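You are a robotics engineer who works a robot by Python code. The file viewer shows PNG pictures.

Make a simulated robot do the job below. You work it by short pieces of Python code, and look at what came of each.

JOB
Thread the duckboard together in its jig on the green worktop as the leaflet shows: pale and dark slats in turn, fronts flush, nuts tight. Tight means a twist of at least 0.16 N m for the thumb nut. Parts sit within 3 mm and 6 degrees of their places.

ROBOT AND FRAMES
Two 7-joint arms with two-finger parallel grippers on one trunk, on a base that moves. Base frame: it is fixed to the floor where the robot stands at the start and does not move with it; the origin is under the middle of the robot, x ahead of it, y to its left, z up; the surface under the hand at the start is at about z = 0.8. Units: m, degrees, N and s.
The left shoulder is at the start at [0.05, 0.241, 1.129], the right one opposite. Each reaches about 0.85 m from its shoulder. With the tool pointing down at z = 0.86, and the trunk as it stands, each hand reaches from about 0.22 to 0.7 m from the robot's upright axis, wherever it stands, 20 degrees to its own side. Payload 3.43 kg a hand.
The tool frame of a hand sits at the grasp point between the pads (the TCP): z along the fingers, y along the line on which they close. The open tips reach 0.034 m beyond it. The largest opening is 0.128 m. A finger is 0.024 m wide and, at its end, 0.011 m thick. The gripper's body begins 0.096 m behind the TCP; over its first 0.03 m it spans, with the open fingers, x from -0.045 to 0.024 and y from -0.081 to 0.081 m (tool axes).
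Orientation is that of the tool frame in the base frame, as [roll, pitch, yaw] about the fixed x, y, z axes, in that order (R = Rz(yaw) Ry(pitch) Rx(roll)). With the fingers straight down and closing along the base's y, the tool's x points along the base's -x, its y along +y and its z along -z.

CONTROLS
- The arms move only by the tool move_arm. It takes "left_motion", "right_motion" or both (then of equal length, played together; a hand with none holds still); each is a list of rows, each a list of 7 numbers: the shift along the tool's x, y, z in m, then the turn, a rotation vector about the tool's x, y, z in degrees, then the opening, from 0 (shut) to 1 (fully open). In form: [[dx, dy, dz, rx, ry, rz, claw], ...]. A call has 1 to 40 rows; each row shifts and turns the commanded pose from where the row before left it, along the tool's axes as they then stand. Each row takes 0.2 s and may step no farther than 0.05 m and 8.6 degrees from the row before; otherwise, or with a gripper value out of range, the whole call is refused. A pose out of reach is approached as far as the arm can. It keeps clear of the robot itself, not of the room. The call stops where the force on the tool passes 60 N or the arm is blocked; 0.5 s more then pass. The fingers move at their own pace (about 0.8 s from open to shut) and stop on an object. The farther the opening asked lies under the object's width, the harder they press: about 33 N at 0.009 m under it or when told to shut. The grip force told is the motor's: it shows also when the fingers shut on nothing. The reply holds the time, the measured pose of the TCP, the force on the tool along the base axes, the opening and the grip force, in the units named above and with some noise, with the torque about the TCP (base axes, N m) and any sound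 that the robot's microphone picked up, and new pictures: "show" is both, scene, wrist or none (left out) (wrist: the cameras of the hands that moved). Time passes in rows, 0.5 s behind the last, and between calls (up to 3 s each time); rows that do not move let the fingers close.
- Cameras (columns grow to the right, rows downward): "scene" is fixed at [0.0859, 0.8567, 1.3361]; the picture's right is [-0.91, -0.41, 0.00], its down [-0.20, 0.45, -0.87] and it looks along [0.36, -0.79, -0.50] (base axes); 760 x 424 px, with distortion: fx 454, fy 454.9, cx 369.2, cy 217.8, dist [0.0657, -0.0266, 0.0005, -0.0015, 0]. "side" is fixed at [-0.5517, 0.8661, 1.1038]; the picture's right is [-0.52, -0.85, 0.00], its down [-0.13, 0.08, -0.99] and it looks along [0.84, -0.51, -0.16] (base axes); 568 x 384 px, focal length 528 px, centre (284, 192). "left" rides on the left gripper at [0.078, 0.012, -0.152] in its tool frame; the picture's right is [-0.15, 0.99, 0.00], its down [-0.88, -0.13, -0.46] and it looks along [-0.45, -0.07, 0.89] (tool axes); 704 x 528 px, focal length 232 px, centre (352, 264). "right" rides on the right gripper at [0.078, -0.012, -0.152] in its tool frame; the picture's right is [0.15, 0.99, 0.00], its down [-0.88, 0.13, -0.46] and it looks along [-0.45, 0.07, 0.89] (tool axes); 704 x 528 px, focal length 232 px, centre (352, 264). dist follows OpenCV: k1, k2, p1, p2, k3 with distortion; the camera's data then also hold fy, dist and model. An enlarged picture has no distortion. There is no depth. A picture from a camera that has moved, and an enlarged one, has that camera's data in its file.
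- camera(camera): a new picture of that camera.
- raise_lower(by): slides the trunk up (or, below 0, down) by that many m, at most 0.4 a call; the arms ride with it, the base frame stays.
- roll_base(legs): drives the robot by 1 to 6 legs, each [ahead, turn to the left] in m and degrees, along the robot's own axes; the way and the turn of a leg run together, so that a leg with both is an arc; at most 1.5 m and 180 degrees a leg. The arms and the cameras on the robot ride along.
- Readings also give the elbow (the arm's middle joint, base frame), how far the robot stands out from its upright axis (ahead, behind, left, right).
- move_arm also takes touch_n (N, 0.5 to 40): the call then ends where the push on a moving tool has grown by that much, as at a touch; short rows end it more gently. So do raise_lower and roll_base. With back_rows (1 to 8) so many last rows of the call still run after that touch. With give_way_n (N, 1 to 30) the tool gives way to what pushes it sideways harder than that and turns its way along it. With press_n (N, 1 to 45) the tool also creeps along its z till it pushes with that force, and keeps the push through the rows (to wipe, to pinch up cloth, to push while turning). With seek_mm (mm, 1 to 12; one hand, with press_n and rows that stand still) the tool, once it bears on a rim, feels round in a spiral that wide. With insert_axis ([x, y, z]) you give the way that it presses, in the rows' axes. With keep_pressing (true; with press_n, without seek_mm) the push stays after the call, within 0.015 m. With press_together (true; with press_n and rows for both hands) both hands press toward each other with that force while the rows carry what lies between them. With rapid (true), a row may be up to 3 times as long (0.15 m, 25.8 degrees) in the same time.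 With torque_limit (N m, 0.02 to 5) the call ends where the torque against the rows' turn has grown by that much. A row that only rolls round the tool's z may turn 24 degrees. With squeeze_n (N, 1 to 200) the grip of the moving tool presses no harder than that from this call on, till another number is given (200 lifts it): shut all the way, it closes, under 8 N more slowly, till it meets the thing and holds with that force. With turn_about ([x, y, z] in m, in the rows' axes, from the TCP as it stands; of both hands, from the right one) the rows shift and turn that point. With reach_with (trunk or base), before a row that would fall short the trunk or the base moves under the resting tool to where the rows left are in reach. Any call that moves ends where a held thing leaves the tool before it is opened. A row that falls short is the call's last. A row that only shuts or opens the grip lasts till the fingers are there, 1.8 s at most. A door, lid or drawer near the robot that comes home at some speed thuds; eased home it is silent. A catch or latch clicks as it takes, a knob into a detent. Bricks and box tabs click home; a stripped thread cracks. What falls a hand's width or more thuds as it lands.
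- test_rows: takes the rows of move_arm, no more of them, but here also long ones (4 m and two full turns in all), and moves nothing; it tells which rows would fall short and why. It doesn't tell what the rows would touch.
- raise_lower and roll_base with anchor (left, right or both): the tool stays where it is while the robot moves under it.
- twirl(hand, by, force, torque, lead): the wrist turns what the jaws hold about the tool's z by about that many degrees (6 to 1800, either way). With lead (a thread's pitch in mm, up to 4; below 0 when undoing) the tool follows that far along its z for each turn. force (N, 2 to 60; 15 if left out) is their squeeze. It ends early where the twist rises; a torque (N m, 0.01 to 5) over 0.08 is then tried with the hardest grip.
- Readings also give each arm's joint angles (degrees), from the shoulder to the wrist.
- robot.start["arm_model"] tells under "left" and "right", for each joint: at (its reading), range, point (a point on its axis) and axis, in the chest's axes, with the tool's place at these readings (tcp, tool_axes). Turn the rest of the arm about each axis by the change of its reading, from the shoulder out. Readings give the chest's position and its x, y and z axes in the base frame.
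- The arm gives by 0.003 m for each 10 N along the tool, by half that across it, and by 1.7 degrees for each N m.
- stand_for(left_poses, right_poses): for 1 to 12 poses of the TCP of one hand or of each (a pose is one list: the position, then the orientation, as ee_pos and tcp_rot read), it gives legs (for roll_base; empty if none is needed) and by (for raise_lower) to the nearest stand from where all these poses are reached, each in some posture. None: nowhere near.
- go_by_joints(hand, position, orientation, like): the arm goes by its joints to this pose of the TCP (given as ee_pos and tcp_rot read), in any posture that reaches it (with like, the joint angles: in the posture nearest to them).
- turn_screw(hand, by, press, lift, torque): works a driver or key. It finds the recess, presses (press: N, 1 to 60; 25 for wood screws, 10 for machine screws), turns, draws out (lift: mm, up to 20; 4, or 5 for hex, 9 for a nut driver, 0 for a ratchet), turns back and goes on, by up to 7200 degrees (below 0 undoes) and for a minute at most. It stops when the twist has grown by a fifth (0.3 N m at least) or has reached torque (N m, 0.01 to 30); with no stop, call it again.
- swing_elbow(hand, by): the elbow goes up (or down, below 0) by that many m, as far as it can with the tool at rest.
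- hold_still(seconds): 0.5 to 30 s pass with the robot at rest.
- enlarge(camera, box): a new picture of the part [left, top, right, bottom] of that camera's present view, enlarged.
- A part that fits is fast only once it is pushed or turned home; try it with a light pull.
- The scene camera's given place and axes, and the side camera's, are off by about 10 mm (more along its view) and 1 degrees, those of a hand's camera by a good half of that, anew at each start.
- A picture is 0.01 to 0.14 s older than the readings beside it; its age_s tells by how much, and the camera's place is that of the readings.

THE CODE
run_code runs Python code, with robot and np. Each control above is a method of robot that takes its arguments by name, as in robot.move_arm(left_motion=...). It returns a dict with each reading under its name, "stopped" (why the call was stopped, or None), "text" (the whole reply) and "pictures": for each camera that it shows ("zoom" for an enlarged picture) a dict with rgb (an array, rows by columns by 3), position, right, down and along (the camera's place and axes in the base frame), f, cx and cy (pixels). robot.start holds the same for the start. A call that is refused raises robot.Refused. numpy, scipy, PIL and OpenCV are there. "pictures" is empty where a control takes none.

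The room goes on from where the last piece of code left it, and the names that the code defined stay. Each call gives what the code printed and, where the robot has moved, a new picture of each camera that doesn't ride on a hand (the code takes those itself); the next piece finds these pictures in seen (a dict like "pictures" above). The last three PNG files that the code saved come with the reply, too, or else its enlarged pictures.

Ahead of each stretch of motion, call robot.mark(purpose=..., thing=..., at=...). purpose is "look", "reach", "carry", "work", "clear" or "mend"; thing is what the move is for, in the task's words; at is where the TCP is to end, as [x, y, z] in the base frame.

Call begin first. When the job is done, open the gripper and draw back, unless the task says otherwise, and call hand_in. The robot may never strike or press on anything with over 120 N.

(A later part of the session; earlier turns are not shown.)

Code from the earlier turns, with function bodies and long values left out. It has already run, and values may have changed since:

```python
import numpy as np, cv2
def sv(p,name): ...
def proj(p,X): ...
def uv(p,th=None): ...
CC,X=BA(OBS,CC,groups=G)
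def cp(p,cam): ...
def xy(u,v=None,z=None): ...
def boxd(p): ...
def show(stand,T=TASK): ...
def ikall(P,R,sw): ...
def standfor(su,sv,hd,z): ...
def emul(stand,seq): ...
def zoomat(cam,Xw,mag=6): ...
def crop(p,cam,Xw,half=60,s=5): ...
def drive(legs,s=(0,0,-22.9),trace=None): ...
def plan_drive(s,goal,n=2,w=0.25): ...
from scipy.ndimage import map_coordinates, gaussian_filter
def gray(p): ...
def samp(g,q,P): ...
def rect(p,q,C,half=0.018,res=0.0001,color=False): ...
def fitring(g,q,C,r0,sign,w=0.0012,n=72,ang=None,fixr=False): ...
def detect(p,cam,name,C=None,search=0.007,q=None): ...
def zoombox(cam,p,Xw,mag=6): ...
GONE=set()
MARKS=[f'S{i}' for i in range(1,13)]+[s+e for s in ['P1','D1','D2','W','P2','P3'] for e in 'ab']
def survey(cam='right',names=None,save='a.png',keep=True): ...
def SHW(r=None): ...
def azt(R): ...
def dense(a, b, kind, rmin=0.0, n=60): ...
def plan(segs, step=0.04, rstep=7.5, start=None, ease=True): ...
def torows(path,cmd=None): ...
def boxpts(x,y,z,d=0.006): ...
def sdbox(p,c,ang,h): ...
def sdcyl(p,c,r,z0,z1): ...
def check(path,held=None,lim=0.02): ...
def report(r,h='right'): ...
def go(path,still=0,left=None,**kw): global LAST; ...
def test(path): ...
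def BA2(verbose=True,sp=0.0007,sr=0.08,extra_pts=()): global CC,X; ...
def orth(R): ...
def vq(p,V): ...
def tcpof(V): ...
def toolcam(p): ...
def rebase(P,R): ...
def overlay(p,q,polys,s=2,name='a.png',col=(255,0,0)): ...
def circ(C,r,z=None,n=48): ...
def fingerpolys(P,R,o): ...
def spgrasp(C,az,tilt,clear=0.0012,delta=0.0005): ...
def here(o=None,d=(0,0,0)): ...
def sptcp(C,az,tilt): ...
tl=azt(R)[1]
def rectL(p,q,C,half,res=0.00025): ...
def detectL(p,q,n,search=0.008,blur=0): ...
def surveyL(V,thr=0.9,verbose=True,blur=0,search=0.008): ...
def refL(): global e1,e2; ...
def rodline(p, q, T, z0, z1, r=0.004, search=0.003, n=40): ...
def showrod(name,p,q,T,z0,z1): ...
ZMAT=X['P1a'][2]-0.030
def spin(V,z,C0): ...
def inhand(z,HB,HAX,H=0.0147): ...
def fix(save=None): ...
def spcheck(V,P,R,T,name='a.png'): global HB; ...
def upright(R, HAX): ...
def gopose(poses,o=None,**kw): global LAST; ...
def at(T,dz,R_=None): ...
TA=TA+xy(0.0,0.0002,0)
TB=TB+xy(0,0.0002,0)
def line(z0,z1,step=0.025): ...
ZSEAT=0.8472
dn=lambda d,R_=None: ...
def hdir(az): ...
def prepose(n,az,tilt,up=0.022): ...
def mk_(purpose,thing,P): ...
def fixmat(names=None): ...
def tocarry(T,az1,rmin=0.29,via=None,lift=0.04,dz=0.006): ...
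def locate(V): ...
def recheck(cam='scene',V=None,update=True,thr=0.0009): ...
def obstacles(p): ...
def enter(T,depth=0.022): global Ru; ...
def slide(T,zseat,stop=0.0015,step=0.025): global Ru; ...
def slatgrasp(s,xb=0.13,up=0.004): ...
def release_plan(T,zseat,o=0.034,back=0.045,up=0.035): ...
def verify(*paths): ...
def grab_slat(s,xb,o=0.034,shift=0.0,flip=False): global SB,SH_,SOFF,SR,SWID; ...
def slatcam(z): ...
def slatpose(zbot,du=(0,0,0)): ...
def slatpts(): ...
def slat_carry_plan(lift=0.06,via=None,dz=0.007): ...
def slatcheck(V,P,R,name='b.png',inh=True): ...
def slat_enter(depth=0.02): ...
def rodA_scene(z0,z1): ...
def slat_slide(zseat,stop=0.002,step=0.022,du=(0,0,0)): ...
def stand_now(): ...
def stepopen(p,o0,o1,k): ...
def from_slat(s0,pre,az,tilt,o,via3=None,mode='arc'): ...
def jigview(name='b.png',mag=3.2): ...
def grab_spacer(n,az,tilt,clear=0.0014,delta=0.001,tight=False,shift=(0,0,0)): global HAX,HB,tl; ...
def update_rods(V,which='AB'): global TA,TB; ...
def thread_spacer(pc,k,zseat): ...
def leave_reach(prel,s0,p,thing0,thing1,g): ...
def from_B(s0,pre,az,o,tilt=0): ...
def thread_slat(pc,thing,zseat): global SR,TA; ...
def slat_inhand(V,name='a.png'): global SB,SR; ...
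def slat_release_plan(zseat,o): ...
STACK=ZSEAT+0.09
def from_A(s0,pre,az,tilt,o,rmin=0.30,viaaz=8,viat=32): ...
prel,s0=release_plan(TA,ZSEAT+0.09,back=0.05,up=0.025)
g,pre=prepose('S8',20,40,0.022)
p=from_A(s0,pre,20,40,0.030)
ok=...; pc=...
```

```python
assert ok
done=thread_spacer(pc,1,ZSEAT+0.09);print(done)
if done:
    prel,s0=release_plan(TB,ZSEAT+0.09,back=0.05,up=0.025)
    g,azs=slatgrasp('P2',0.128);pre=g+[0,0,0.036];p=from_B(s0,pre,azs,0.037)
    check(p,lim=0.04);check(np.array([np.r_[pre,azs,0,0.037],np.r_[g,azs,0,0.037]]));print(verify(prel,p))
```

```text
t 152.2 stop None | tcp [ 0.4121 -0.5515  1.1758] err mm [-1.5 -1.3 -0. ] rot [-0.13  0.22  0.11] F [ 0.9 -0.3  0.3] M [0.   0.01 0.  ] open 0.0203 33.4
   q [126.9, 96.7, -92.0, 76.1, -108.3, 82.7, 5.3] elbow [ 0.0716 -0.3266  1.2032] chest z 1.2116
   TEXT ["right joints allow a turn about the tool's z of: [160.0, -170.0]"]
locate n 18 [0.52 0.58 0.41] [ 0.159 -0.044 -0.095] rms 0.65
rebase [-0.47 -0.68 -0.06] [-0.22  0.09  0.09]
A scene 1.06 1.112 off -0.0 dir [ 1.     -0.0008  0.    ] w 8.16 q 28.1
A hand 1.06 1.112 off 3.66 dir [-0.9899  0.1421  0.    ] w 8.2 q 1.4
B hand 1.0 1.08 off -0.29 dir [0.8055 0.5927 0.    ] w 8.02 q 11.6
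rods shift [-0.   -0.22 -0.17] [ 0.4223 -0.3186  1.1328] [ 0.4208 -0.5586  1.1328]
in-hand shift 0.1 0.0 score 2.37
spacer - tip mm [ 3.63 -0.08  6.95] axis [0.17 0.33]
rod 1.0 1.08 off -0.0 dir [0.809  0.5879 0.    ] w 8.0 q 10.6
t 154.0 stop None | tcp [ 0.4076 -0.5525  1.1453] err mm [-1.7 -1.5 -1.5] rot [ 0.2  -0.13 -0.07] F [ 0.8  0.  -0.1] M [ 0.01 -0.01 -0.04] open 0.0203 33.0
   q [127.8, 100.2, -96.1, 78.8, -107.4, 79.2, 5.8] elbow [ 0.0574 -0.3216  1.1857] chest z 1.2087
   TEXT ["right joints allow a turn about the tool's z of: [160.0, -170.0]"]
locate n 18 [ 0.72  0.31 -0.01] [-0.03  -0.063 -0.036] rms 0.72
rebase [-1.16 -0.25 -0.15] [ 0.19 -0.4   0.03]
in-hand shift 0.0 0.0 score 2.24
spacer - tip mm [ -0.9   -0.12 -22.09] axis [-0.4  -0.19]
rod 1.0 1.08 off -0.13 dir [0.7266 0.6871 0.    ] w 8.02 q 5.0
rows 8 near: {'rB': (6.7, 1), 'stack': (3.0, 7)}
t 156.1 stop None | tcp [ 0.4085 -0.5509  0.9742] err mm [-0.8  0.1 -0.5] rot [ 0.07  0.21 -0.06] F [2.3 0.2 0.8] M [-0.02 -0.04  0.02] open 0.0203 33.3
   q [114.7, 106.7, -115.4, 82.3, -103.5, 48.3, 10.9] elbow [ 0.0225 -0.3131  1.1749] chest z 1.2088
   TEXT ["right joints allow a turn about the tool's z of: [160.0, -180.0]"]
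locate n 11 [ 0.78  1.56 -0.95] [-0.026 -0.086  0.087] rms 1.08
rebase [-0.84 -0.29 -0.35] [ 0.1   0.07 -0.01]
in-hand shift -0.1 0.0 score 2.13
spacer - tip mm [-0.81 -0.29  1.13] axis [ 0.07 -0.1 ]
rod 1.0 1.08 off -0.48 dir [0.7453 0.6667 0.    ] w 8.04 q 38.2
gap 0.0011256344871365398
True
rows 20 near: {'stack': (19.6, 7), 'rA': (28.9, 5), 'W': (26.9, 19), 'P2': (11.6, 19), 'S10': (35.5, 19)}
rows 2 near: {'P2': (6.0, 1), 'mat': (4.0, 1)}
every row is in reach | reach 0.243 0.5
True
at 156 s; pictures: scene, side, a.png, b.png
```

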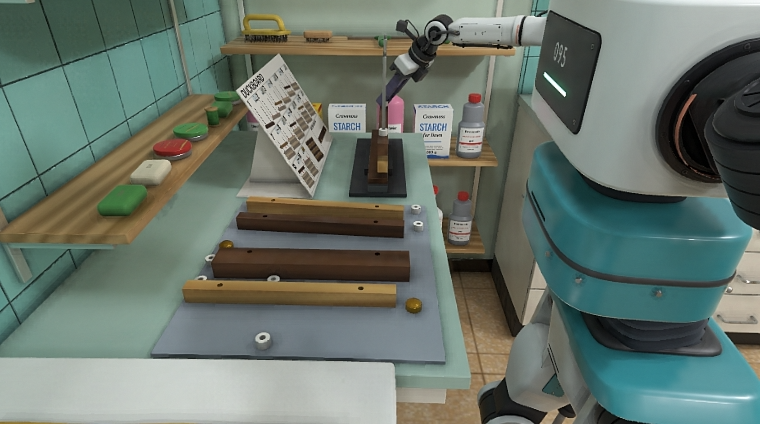

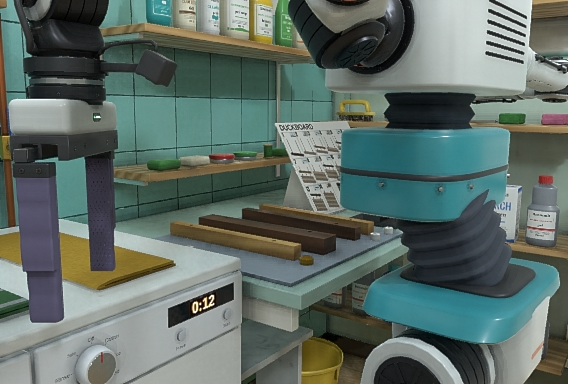

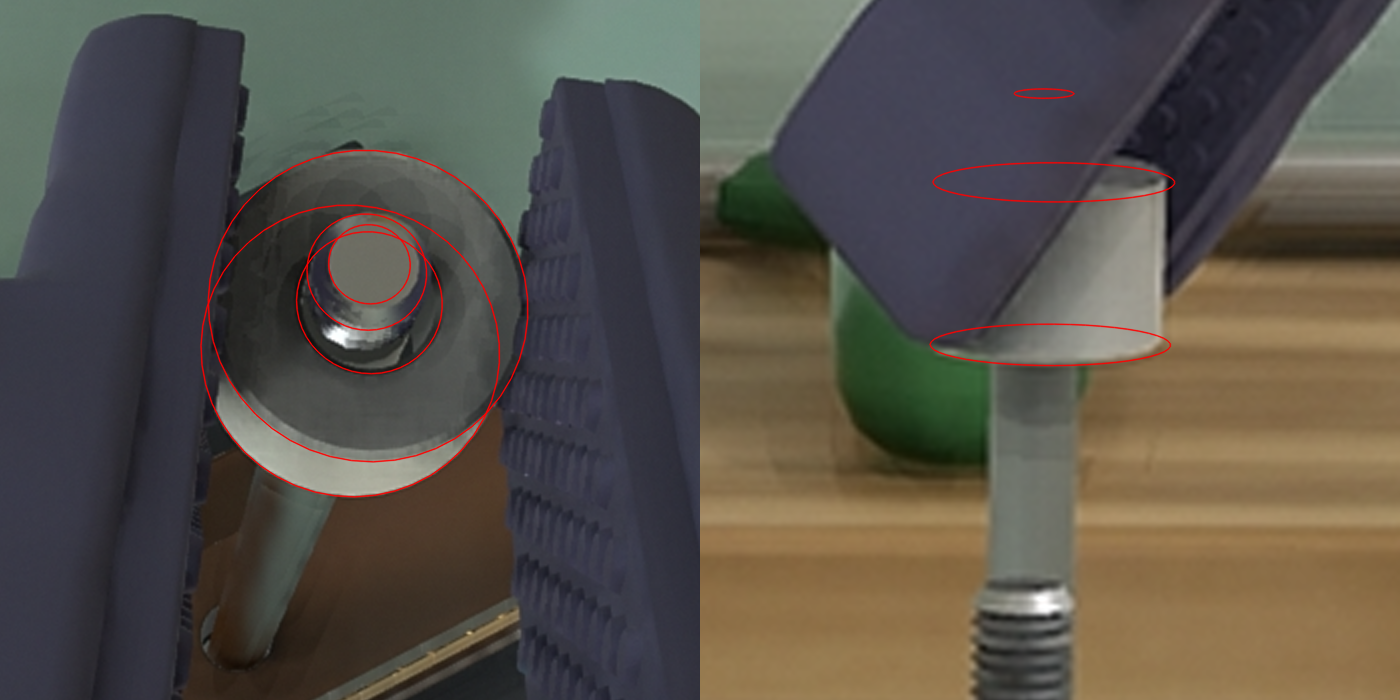

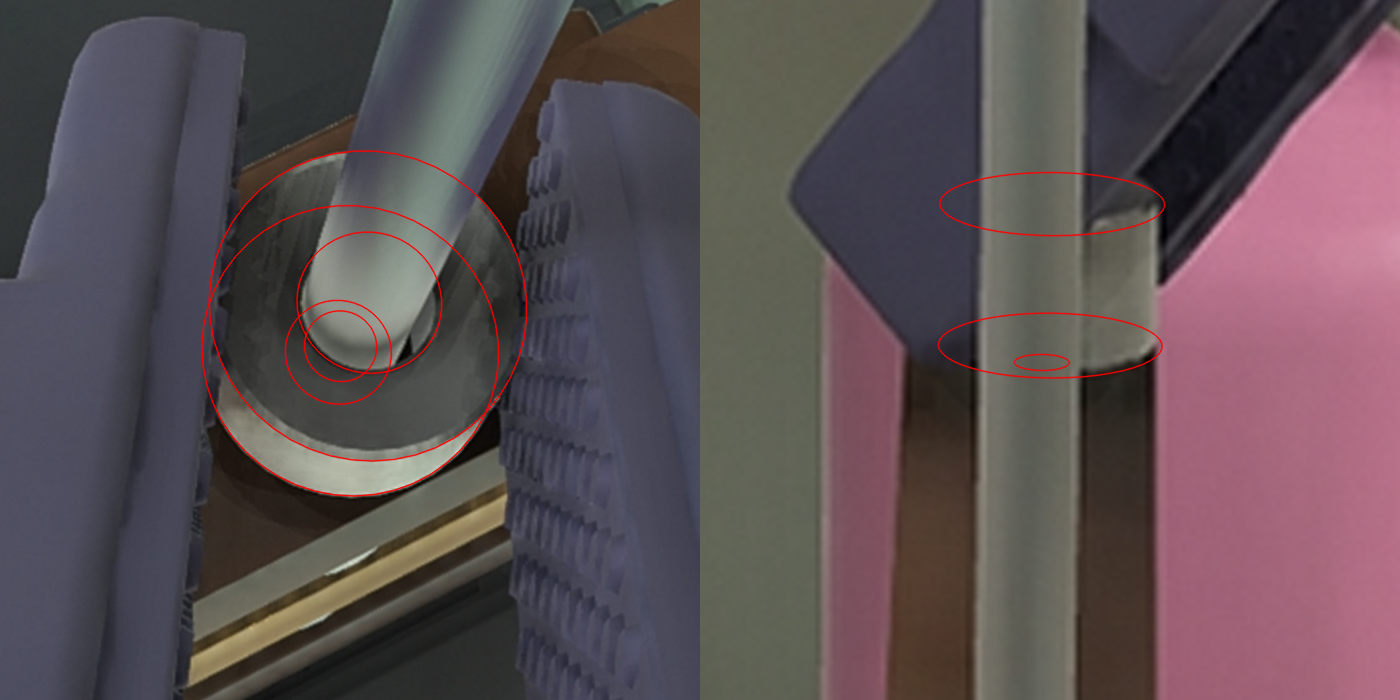

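```python
def rods_from_clear():
    global TA,TB
    V,P,R=fix()
    if len(V['obs'])<5: return
    A=[];b=[]
    def addc(k,o):
        if o is None or o[3]<4 or abs(o[2]-0.008)>0.0004: return
        m=uv(o[1]);A.append([m[0]*(k==0),m[0]*(k==1),m[1]]);b.append(o[0])
    ps=robot.camera(camera='scene')['pictures']['scene'];zz=zoombox('scene',ps,np.r_[TA[:2],1.09]);addc(0,showrod('A scene',zz,cp(zz,'scene'),TA,max(STACK+0.02,1.06),1.112))
    for k,T in enumerate((TA,TB)):
        za=STACK+0.025;zb=min(za+0.04,1.118);z=zoombox('right',V['p0'],np.r_[T[:2],(za+zb)/2])
        if z is not None and zb>za+0.005: addc(k,showrod('AB'[k]+' hand',z,vq(z,V),T,za,zb))
    A+=list(np.eye(3)*0.25);b+=[0,0,0];x=np.linalg.lstsq(np.array(A),np.array(b),rcond=None)[0]
    TA=TA+xy(x[0],x[2],0);TB=TB+xy(x[1],x[2],0);X['rA'][:2]=TA[:2];X['rB'][:2]=TB[:2];print('rods shift',np.round(x*1000,2),uv(TA),uv(TB))
def leave_reach(prel,s0,p,thing0,thing1,g,rods=False):
    check(p,lim=0.04);assert verify(prel,p)
    mk_('clear',thing0,s0[0]);r=go(prel);assert r['stopped'] is None
    if rods: rods_from_clear()
    mk_('reach',thing1,g);r=go(p);assert r['stopped'] is None
    V,P,R=fixmat();rebase(P,R);sv(V['p0'],'b.png');return V
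V=leave_reach(prel,s0,p,'spacer','pale slat',g,rods=True)
grab_slat('P2',0.128,o=0.037);recheck()
pc,ok=slat_carry_plan()
```

```text
rows 20 near: {'stack': (19.6, 7), 'rA': (28.9, 5), 'W': (26.9, 19), 'P2': (11.6, 19), 'S10': (35.5, 19)}
every row is in reach | reach 0.243 0.5
t 158.0 stop None | tcp [ 0.3679 -0.5207  0.999 ] err mm [0.4 2.  0.5] rot [-0.15  0.46 -0.22] F [-0.4  0.1 -0.3] M [ 0.    0.05 -0.02] open 0.0344 0.1
   q [112.0, 116.1, -106.0, 95.2, -107.9, 56.1, 13.3] elbow [-0.0214 -0.2945  1.1617] chest z 1.2088
   TEXT ["right joints allow a turn about the tool's z of: [170.0, -190.0]"]
locate n 11 [ 0.26  0.33 -0.16] [ 0.036 -0.133  0.021] rms 0.88
A scene 1.06 1.112 off 0.01 dir [ 1.     -0.0008  0.    ] w 8.14 q 20.1
A hand 0.9621999999999999 1.0022 off 0.33 dir [-0.9202  0.3915  0.    ] w 8.06 q 43.8
B hand 0.9621999999999999 1.0022 off -0.01 dir [0.6859 0.7277 0.    ] w 8.02 q 11.0
rods shift [-0.09 -0.34  0.35] [ 0.4222 -0.3182  1.1328] [ 0.4205 -0.5582  1.1328]
t 162.5 stop None | tcp [0.5699 0.1583 0.8809] err mm [ 0.4  0.3 -1.2] rot [ 0.11  0.5  -0.31] F [ 0.6  0.5 -0.1] M [-0.02 -0.    0.  ] open 0.0368 0.0
   q [88.2, 12.0, -105.6, 76.4, -87.5, 74.2, 61.2] elbow [ 0.4091 -0.0836  1.1995] chest z 1.2138
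   TEXT ["right joints allow a turn about the tool's z of: [110.0, -230.0]"]
['S9', 'S10', 'P1a', 'D1b', 'Wb', 'P2a', 'P2b']
locate n 7 [1.48 1.5  0.23] [-0.007 -0.065 -0.034] rms 0.88
rebase [ 1.34  0.54 -0.8 ] [ 0.09  0.4  -0.22]
t 164.2 stop None | tcp [0.5691 0.1567 0.8456] err mm [-0.4 -1.3 -0.5] rot [ 0.1  -0.2   0.29] F [-0.6  0.9  0.7] M [-0.01  0.07  0.03] open 0.0243 33.0
   q [84.8, 11.4, -107.4, 74.9, -90.3, 70.9, 60.9] elbow [ 0.4103 -0.0777  1.1777] chest z 1.2138
   TEXT ["right joints allow a turn about the tool's z of: [110.0, -230.0]"]
['S9', 'S10', 'P1a', 'Wb']
locate n 4 [1.02 1.12 0.23] [ 0.116 -0.054 -0.023] rms 0.71
rebase [ 0.12 -0.35 -0.01] [ 0.09 -0.13  0.3 ]
hole b moved [0.03 0.1  0.  ] 1.0 0.004945250900641386
hole in hand shift [ 0. -0.  0.] r 4.95 ok 1.0
L edge y -0.05 yaw 0.011 inl 0.98
R edge y -0.09 yaw 0.009 inl 1.0
SB [0.1279 0.0002 0.0092] tilt/yaw in hand [-0.09 -0.13  0.29]
{'S1': [-0.0, 0.0], 'S2': [0.1, 0.1], 'S9': [0.0, 0.1], 'S10': [0.1, -0.1], 'P1a': [0.0, 0.0], 'D1a': [-0.0, -0.0], 'D1b': [0.0, 0.0], 'Wa': [-0.1, 0.2], 'Wb': [0.0, -0.1]}
rows 23 near: {'S10': (15.9, 0), 'S11': (11.3, 0), 'N1': (16.7, 0), 'W': (32.3, 1), 'mat': (19.1, 0), 'rA': (7.2, 22), 'rB': (7.2, 22)}
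every row is in reach | reach 0.425 0.558
at 164 s; pictures: scene, side, b.png, a.png
```

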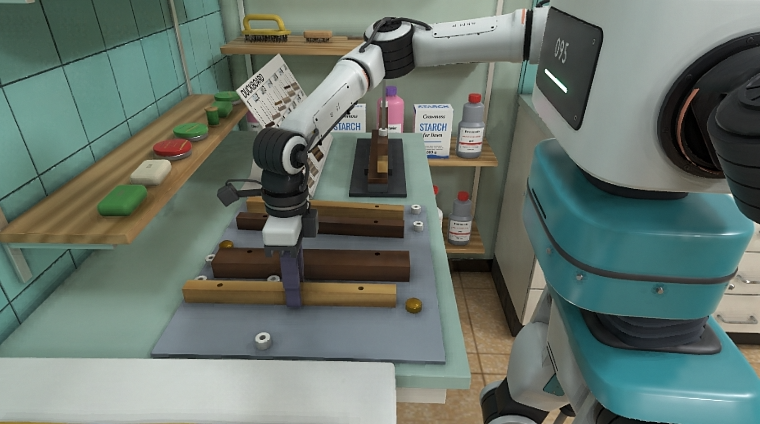

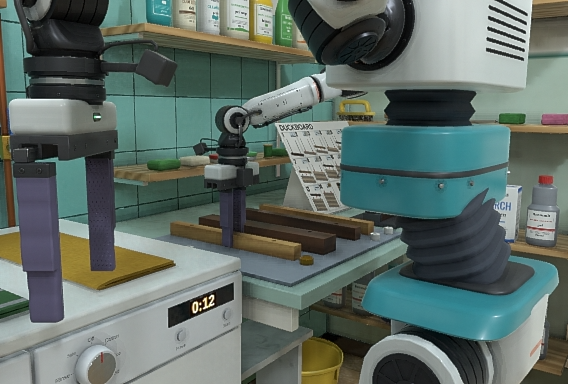

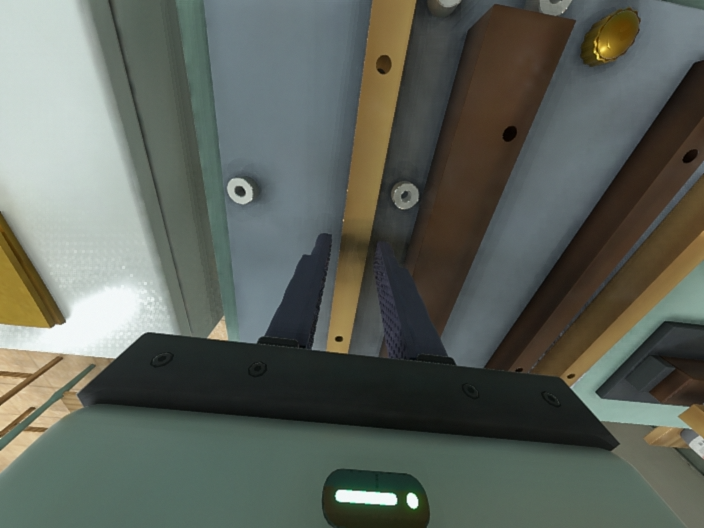

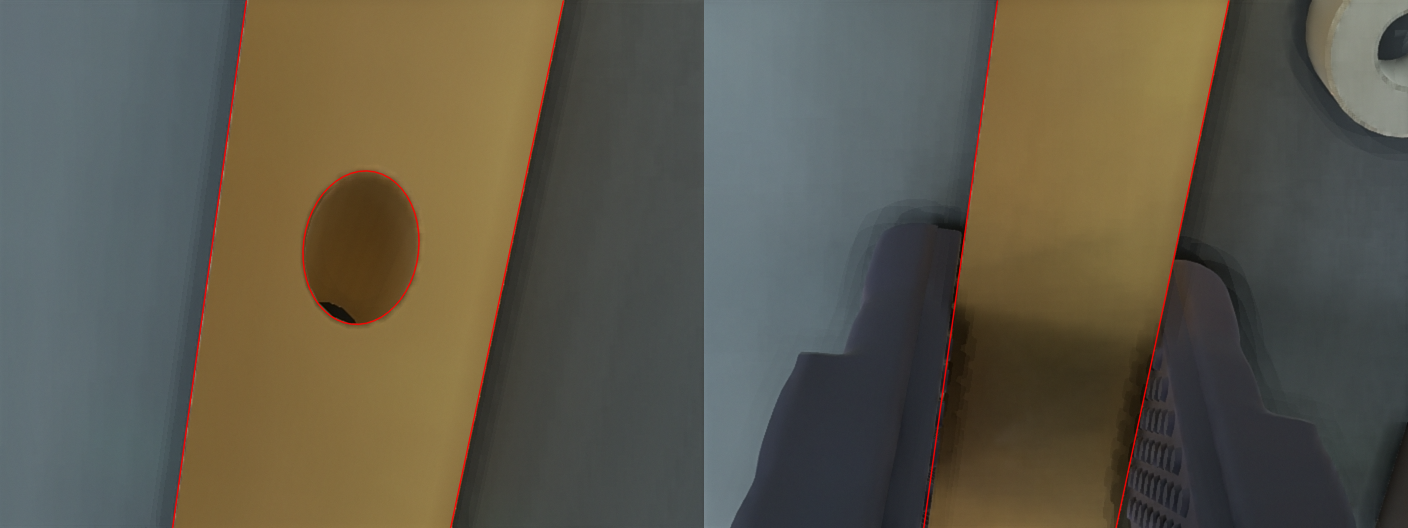

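```python
assert ok
TB=TB+xy(0.0002,0,0)
done=thread_slat(pc,'pale slat',ZSEAT+0.105);print(done)
```

```text
t 169.1 stop None | tcp [ 0.4187 -0.4298  1.1793] err mm [-2.3  0.6  0.5] rot [-0.07  0.2   0.12] F [ 0.   0.1 -1.3] M [-0.01  0.    0.  ] open 0.0243 32.4
   q [140.5, 71.1, -120.7, 57.3, -87.4, 113.0, 68.5] elbow [ 0.1702 -0.3054  1.2976] chest z 1.214
   TEXT ["right joints allow a turn about the tool's z of: [100.0, -240.0]"]
locate n 16 [ 0.94 -0.76  0.1 ] [-0.049 -0.125 -0.072] rms 0.58
rebase [-1.97  0.99  0.25] [-0.14  0.06  0.05]
A scene 1.07 1.11 off 0.07 dir [ 1.     -0.0009  0.    ] w 8.14 q 26.1
hole in hand shift [-0.13 -0.23  0.  ] r 4.93 ok 0.875
L edge y -0.02 yaw -0.016 inl 0.79
R edge y 0.02 yaw 0.035 inl 1.0
SB [0.1278 0.0005 0.0092] tilt/yaw in hand [ 0.   -0.13  0.27]
hole a - tip A [-2.49  1.02  6.97] hole b - tip B [-2.33  1.03  7.56] roll 0.06
t 170.9 stop None | tcp [ 0.421  -0.4314  1.1525] err mm [-0.4 -1.   0.7] rot [-0.07  0.3   0.1 ] F [ 0.5 -0.  -1.5] M [ 0.02 -0.02 -0.03] open 0.0243 32.6
   q [138.2, 73.5, -120.7, 60.1, -87.4, 110.2, 69.5] elbow [ 0.1642 -0.3095  1.2855] chest z 1.214
   TEXT ["right joints allow a turn about the tool's z of: [100.0, -240.0]"]
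locate n 17 [1.1  0.68 0.23] [-0.041 -0.146 -0.042] rms 0.64
rebase [-0.4  -0.49  0.87] [-0.08  0.06  0.08]
hole in hand shift [0.03 0.01 0.  ] r 4.92 ok 0.9861111111111112
L edge y 0.23 yaw -0.023 inl 0.75
R edge y 0.25 yaw 0.011 inl 1.0
SB [0.1278 0.0005 0.0092] tilt/yaw in hand [ 0.   -0.13  0.27]
hole a - tip A [ -0.6   -0.57 -19.28] hole b - tip B [ -0.26  -0.57 -18.97] roll 0.06
rows 9 near: {'rB': (19.8, 8)}
every row is in reach | reach 0.518 0.544
t 173.1 stop None | tcp [ 0.4203 -0.4302  0.9925] err mm [-1.   0.3 -0.7] rot [-0.08 -0.2  -0.39] F [-0.3 -0.5 -2.6] M [0.03 0.03 0.  ] open 0.0243 32.9
   q [121.6, 83.1, -123.5, 71.5, -86.0, 88.9, 73.6] elbow [ 0.1388 -0.3248  1.234 ] chest z 1.2141
   TEXT ["right joints allow a turn about the tool's z of: [100.0, -240.0]"]
locate n 6 [ 2.1  -1.78 -1.03] [-0.029 -0.093 -0.011] rms 0.93
rebase [-0.32  0.28  0.07] [ 0.04 -0.28 -0.25]
hole in hand shift [0.15 0.34 0.  ] r 5.2 ok 0.5972222222222222
L edge y 0.36 yaw 0.053 inl 1.0
R edge y 0.33 yaw 0.077 inl 1.0
SB [0.1278 0.0005 0.0092] tilt/yaw in hand [ 0.   -0.13  0.21]
hole a - tip A [   0.09    0.3  -178.44] hole b - tip B [  -0.68    0.31 -178.63] roll -0.28
gaps 2.161311949531286 1.9711291478682336
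True
at 173 s; pictures: scene, side, a.png, b.png, c.png
```

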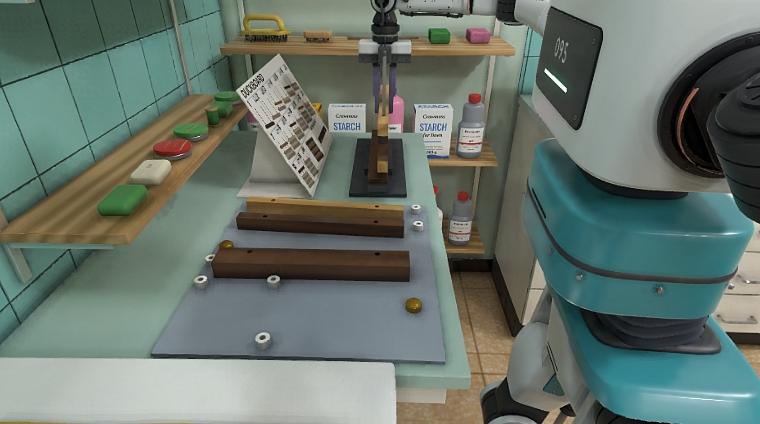

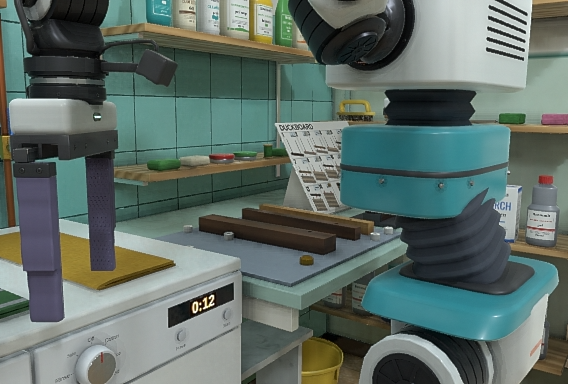

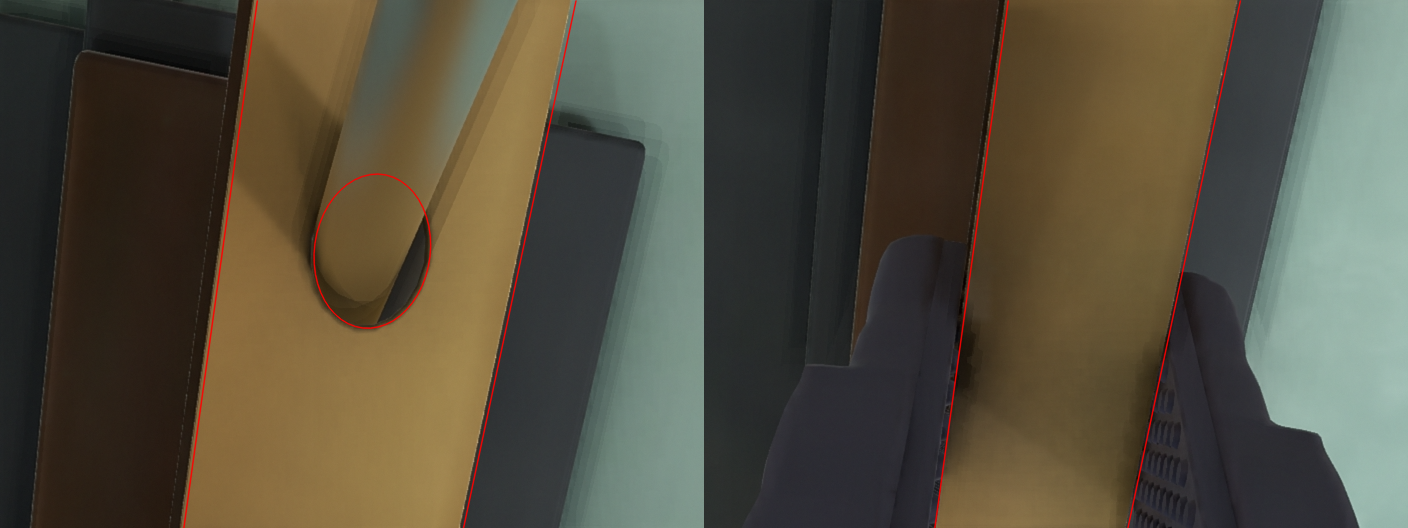

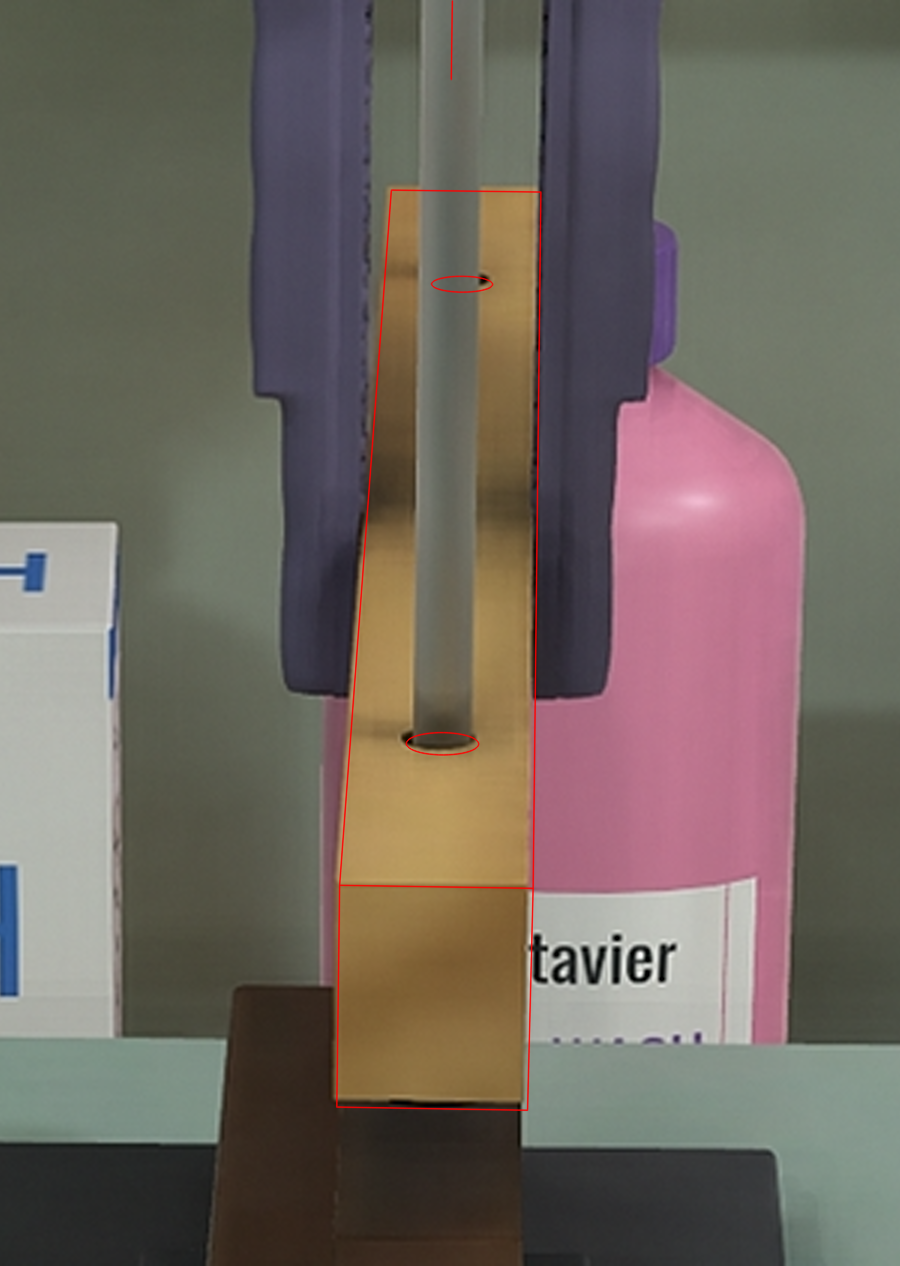

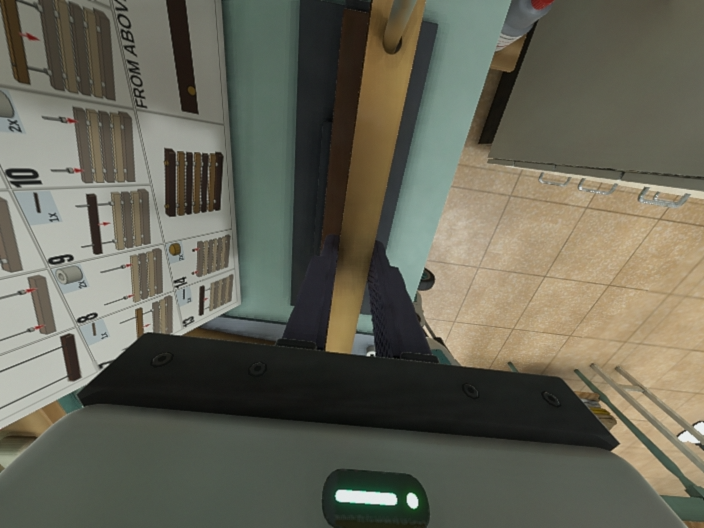

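```python
STACK=ZSEAT+0.135
prel,s0=slat_release_plan(ZSEAT+0.105,0.035)
g,pre=prepose('S9',22,36,0.022)
p=from_slat(s0,pre,22,36,0.031,via3=(xy(0.43,-0.13,1.045),-22,12,None,'lin'))
assert verify(prel,p,np.r_[g,22,36,0.031][None])
V=leave_reach(prel,s0,p,'pale slat','spacer',g)
if grab_spacer('S9',22,36,clear=0.0017):
    recheck();pc,ok=tocarry(TA+xy(0.002,0,0),-20,lift=0.05,dz=0.007,via=[(sptcp(xy(0.425,-0.19,1.165),-8,tl),-8,tl,None,'arc',0.30)])
```

```text
every row is in reach | reach 0.301 0.521
rows 24 near: {'stack': (33.2, 0), 'rA': (24.0, 4), 'S9': (9.4, 23), 'washer': (26.3, 23), 'mat': (23.2, 23)}
every row is in reach | reach 0.301 0.521
t 174.7 stop None | tcp [ 0.4219 -0.43    1.0377] err mm [0.9 0.2 1.3] rot [-0.02  0.3  -0.05] F [ 0.3 -0.9  0.8] M [-0.   -0.01 -0.02] open 0.0355 0.0
   q [124.8, 81.8, -119.7, 70.0, -87.4, 96.3, 73.5] elbow [ 0.1412 -0.3225  1.2392] chest z 1.214
   TEXT ["right joints allow a turn about the tool's z of: [90.0, -240.0]"]
t 179.9 stop None | tcp [0.5895 0.2589 0.8656] err mm [-1.7  2.1 -0.1] rot [ 0.08  0.25 -0.28] F [ 0.3 -0.4  1. ] M [-0.01  0.03 -0.04] open 0.0315 0.1
   q [90.0, 6.6, -118.1, 94.5, -133.9, 51.8, 86.2] elbow [ 0.4159 -0.0558  1.1992] chest z 1.2099
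   TEXT ["right joints allow a turn about the tool's z of: [130.0, -290.0]"]
['S10', 'S11', 'Wb']
locate n 3 [-0.73  1.    0.26] [-0.029  0.03   0.038] rms 0.33
rebase [-0.87  0.59  0.59] [ 0.12  0.1  -0.16]
rows 4 near: {'S9': (4.5, 2), 'mat': (1.7, 3)}
t 181.6 stop None | tcp [0.5925 0.2582 0.8435] err mm [ 1.7  1.6 -0.7] rot [0.08 0.25 0.12] F [0.2 1.1 0.8] M [0.01 0.01 0.02] open 0.0206 32.7
   q [86.9, 5.8, -119.9, 91.5, -136.9, 49.5, 86.9] elbow [ 0.4185 -0.051   1.1851] chest z 1.2132
   TEXT ["right joints allow a turn about the tool's z of: [130.0, -290.0]"]
['S10', 'S11', 'Wb']
locate n 3 [-0.03  1.33 -0.01] [ 0.029 -0.081 -0.067] rms 0.37
rebase [ 1.65  0.09 -1.06] [0.05 0.13 0.35]
moved by [-0.05 -0.14  0.  ] ok 0.5277777777777778 corner over mat 0.6
in-hand shift 0.1 0.0 score 2.16
HB [-0.0129 -0.0003  0.0351]
{'S2': [0.1, 0.1], 'S10': [0.1, -0.1], 'S11': [-0.1, 0.2], 'P1b': [0.1, -0.0], 'D1a': [-0.0, -0.0], 'D1b': [0.0, -0.0], 'Wa': [-0.1, 0.1], 'Wb': [0.0, -0.1]}
rows 22 near: {'rA': (10.3, 21)}
every row is in reach
reach 0.288 0.448
at 182 s; pictures: scene, side, b.png, a.png
```

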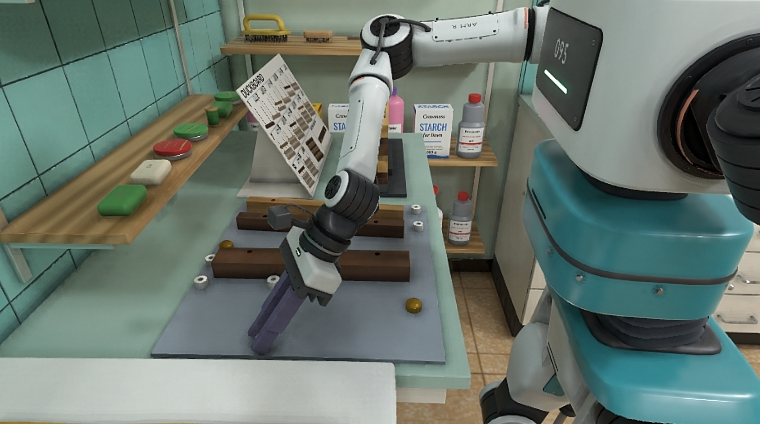

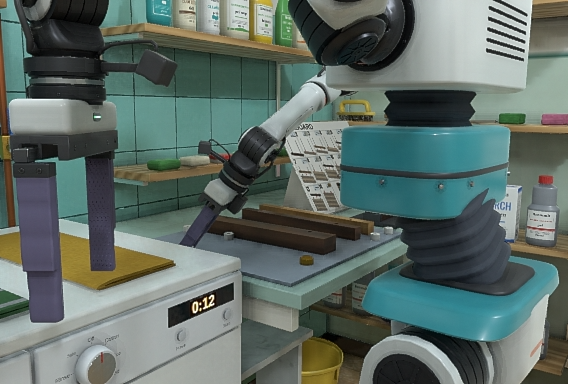

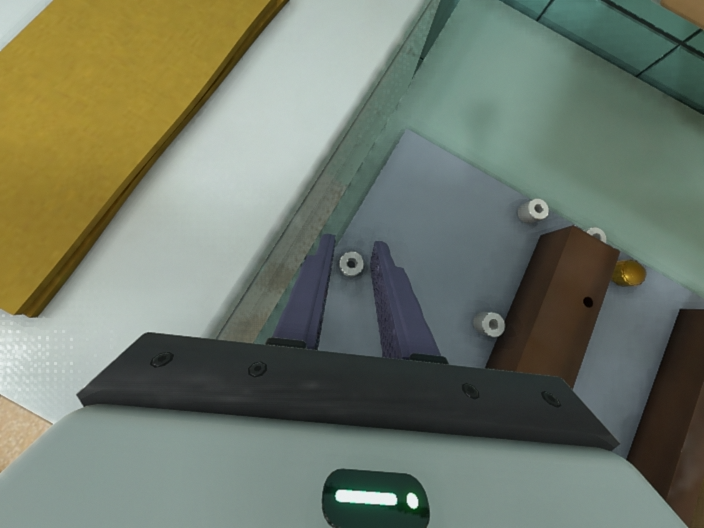

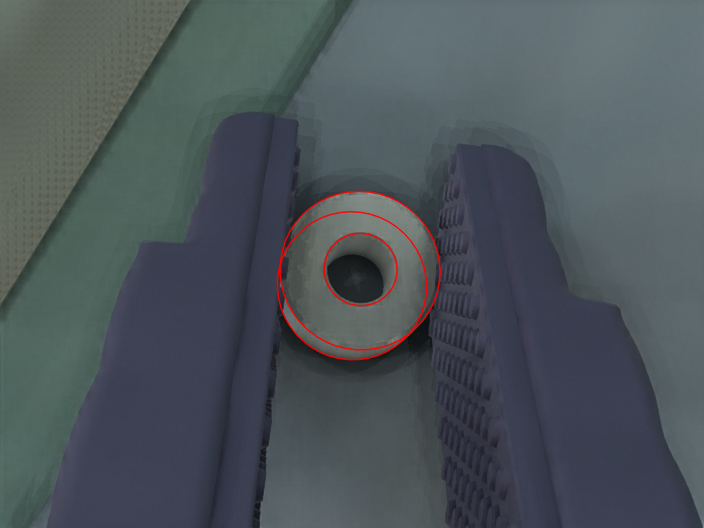

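```python
def refine_spacer(z,q,C):
    g=np.asarray(z['rgb']).astype(np.float32);a0=np.arctan2(*(np.array(C[:2])-q['position'][:2])[::-1]);sw=np.linspace(-1,1,20)
    def score(c):
        s=0
        for r,zz,an in((0.005,0.015,np.linspace(0,2*np.pi,48)),(0.011,0.0145,sw+a0),(0.011,0.0005,sw+a0+np.pi)):
            f=lambda rr:np.column_stack([C[0]+c[0]+rr*np.cos(an),C[1]+c[1]+rr*np.sin(an),np.full(len(an),ZMAT+zz)])
            d=np.sqrt(sum((samp(g[...,k],q,f(r+0.00012))-samp(g[...,k],q,f(r-0.00012)))**2 for k in range(3)));s+=np.sqrt(d).mean()
        return s
    t=np.arange(-0.0008,0.00081,0.0001);S=gaussian_filter(np.array([[score((a_,b_)) for b_ in t] for a_ in t]),0.7);i,j=np.unravel_index(S.argmax(),S.shape)
    return np.array(C)+[t[i],t[j],0]
def fixmat(names=None):
    V=dict(cam='right',p0=robot.camera(camera='right')['pictures']['right'],obs=[])
    for n in MARKS:
        if n in GONE or (n[0]!='S' and n[:-1] in GONE): continue
        p=zoombox('right',V['p0'],X[n])
        if p is None: continue
        d=detect(p,'right',n,search=0.005)
        if n[0]=='S':
            if d['sc']>0.6 and d['ok']>0.6 and d['dd']<0.00025: V['obs'].append((p,*proj(d['q'],d['C']),n))
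            elif d['sc']>0.6 and d['ok']>0.4 and d['dd']<0.0007: V['obs'].append((p,*proj(d['q'],refine_spacer(p,d['q'],d['C'])),n))
        elif d['sc']>0.7 and d['ok']>0.85 and 0.0046<d['r']<0.00505: V['obs'].append((p,*proj(d['q'],d['C']),n))
    surveyL(V,0.93,False,search=0.005)
    print([o[3] for o in V['obs']]);P,R=locate(V);return V,P,R
assert ok
done=thread_spacer(pc,0,ZSEAT+0.135);print(done)
if done:
    prel,s0=release_plan(TA,ZSEAT+0.135,back=0.05,up=0.022)
    g,pre=prepose('S11',45,35,0.022);p=from_A(s0,pre,45,35,0.031,viaaz=8,viat=30)
    check(p,lim=0.045);check(np.array([np.r_[pre,45,35,0.031],np.r_[g,45,35,0.031]]),lim=0.04);print(verify(prel,p,np.r_[g,45,35,0.031][None]))
```

```text
t 186.3 stop None | tcp [ 0.4096 -0.3127  1.1773] err mm [-5.1  2.3  1.5] rot [-0.42  0.04 -0.19] F [-0.1 -0.2  0.1] M [ 0.01 -0.01  0.05] open 0.0206 33.2
   q [147.0, 103.0, -104.9, 120.0, -100.3, 101.1, 28.8] elbow [ 0.0659 -0.3195  1.1667] chest z 1.214
   TEXT ["right joints allow a turn about the tool's z of: [140.0, -200.0]"]
locate n 20 [ 0.12  1.13 -0.03] [ 0.071 -0.013 -0.057] rms 0.38
rebase [-4.16  2.31  0.74] [-0.41  0.06 -0.06]
A scene 1.06 1.112 off 0.01 dir [ 1.     -0.0009  0.    ] w 8.18 q 20.0
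A hand 1.0 1.08 off -0.04 dir [0.686  0.7276 0.    ] w 7.8 q 2.2
B hand 1.06 1.112 off 0.27 dir [0.9952 0.0979 0.    ] w 8.06 q 19.1
rods shift [0.01 0.26 0.03] [ 0.4223 -0.3182  1.1328] [ 0.4209 -0.5582  1.1328]
in-hand shift 0.0 0.0 score 2.39
spacer - tip mm [-2.22  2.02  7.76] axis [0.1  0.51]
rod 1.0 1.08 off -0.1 dir [0.6855 0.7281 0.    ] w 7.96 q 2.5
t 188.1 stop None | tcp [ 0.4126 -0.3163  1.1497] err mm [ 0.  -1.2  2.9] rot [ 0.06 -0.24 -0.06] F [-1.   0.3  0.5] M [-0.    0.08 -0.02] open 0.0206 33.4
   q [144.1, 106.6, -106.5, 121.7, -102.5, 96.7, 28.1] elbow [ 0.0518 -0.3131  1.1542] chest z 1.214
   TEXT ["right joints allow a turn about the tool's z of: [140.0, -200.0]"]
locate n 20 [ 1.39  1.08 -0.36] [-0.04  -0.093  0.023] rms 0.43
rebase [ 0.68 -0.39  1.61] [-0.01 -0.34  0.03]
in-hand shift 0.0 0.0 score 2.26
spacer - tip mm [  0.9   -0.39 -20.33] axis [-0.34  0.01]
rod 1.0 1.08 off -0.0 dir [0.6426 0.7662 0.    ] w 8.0 q 3.2
rows 7 near: {'rA': (6.6, 0), 'stack': (2.1, 6)}
t 189.9 stop None | tcp [ 0.4126 -0.3144  1.019 ] err mm [-0.1  0.7 -0.7] rot [0.05 0.19 0.09] F [-0.2 -0.1 -0.6] M [0.   0.03 0.01] open 0.0206 32.9
   q [131.3, 118.1, -118.3, 127.2, -115.7, 76.5, 27.7] elbow [-0.0035 -0.2881  1.1206] chest z 1.214
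   TEXT ["right joints allow a turn about the tool's z of: [160.0, -200.0]"]
locate n 16 [-0.86  1.23 -0.26] [-0.02  -0.056 -0.033] rms 0.47
rebase [ 0.01  0.32 -0.79] [0.04 0.23 0.06]
in-hand shift 0.0 0.0 score 2.05
spacer - tip mm [-0.13  0.36  0.67] axis [ 0.23 -0.04]
rod 1.0 1.08 off -0.19 dir [0.6654 0.7465 0.    ] w 8.02 q 16.9
gap 0.000670618692903302
True
rows 19 near: {'rA': (18.2, 7), 'stack': (13.8, 3), 'W': (17.0, 18), 'S12': (36.7, 18), 'S11': (9.4, 18), 'mat': (23.2, 18)}
rows 2 near: {'S11': (4.5, 1), 'S12': (25.2, 1), 'W': (7.3, 1), 'mat': (1.2, 1)}
every row is in reach | reach 0.261 0.563
True
at 190 s; pictures: scene, side, a.png, b.png
```

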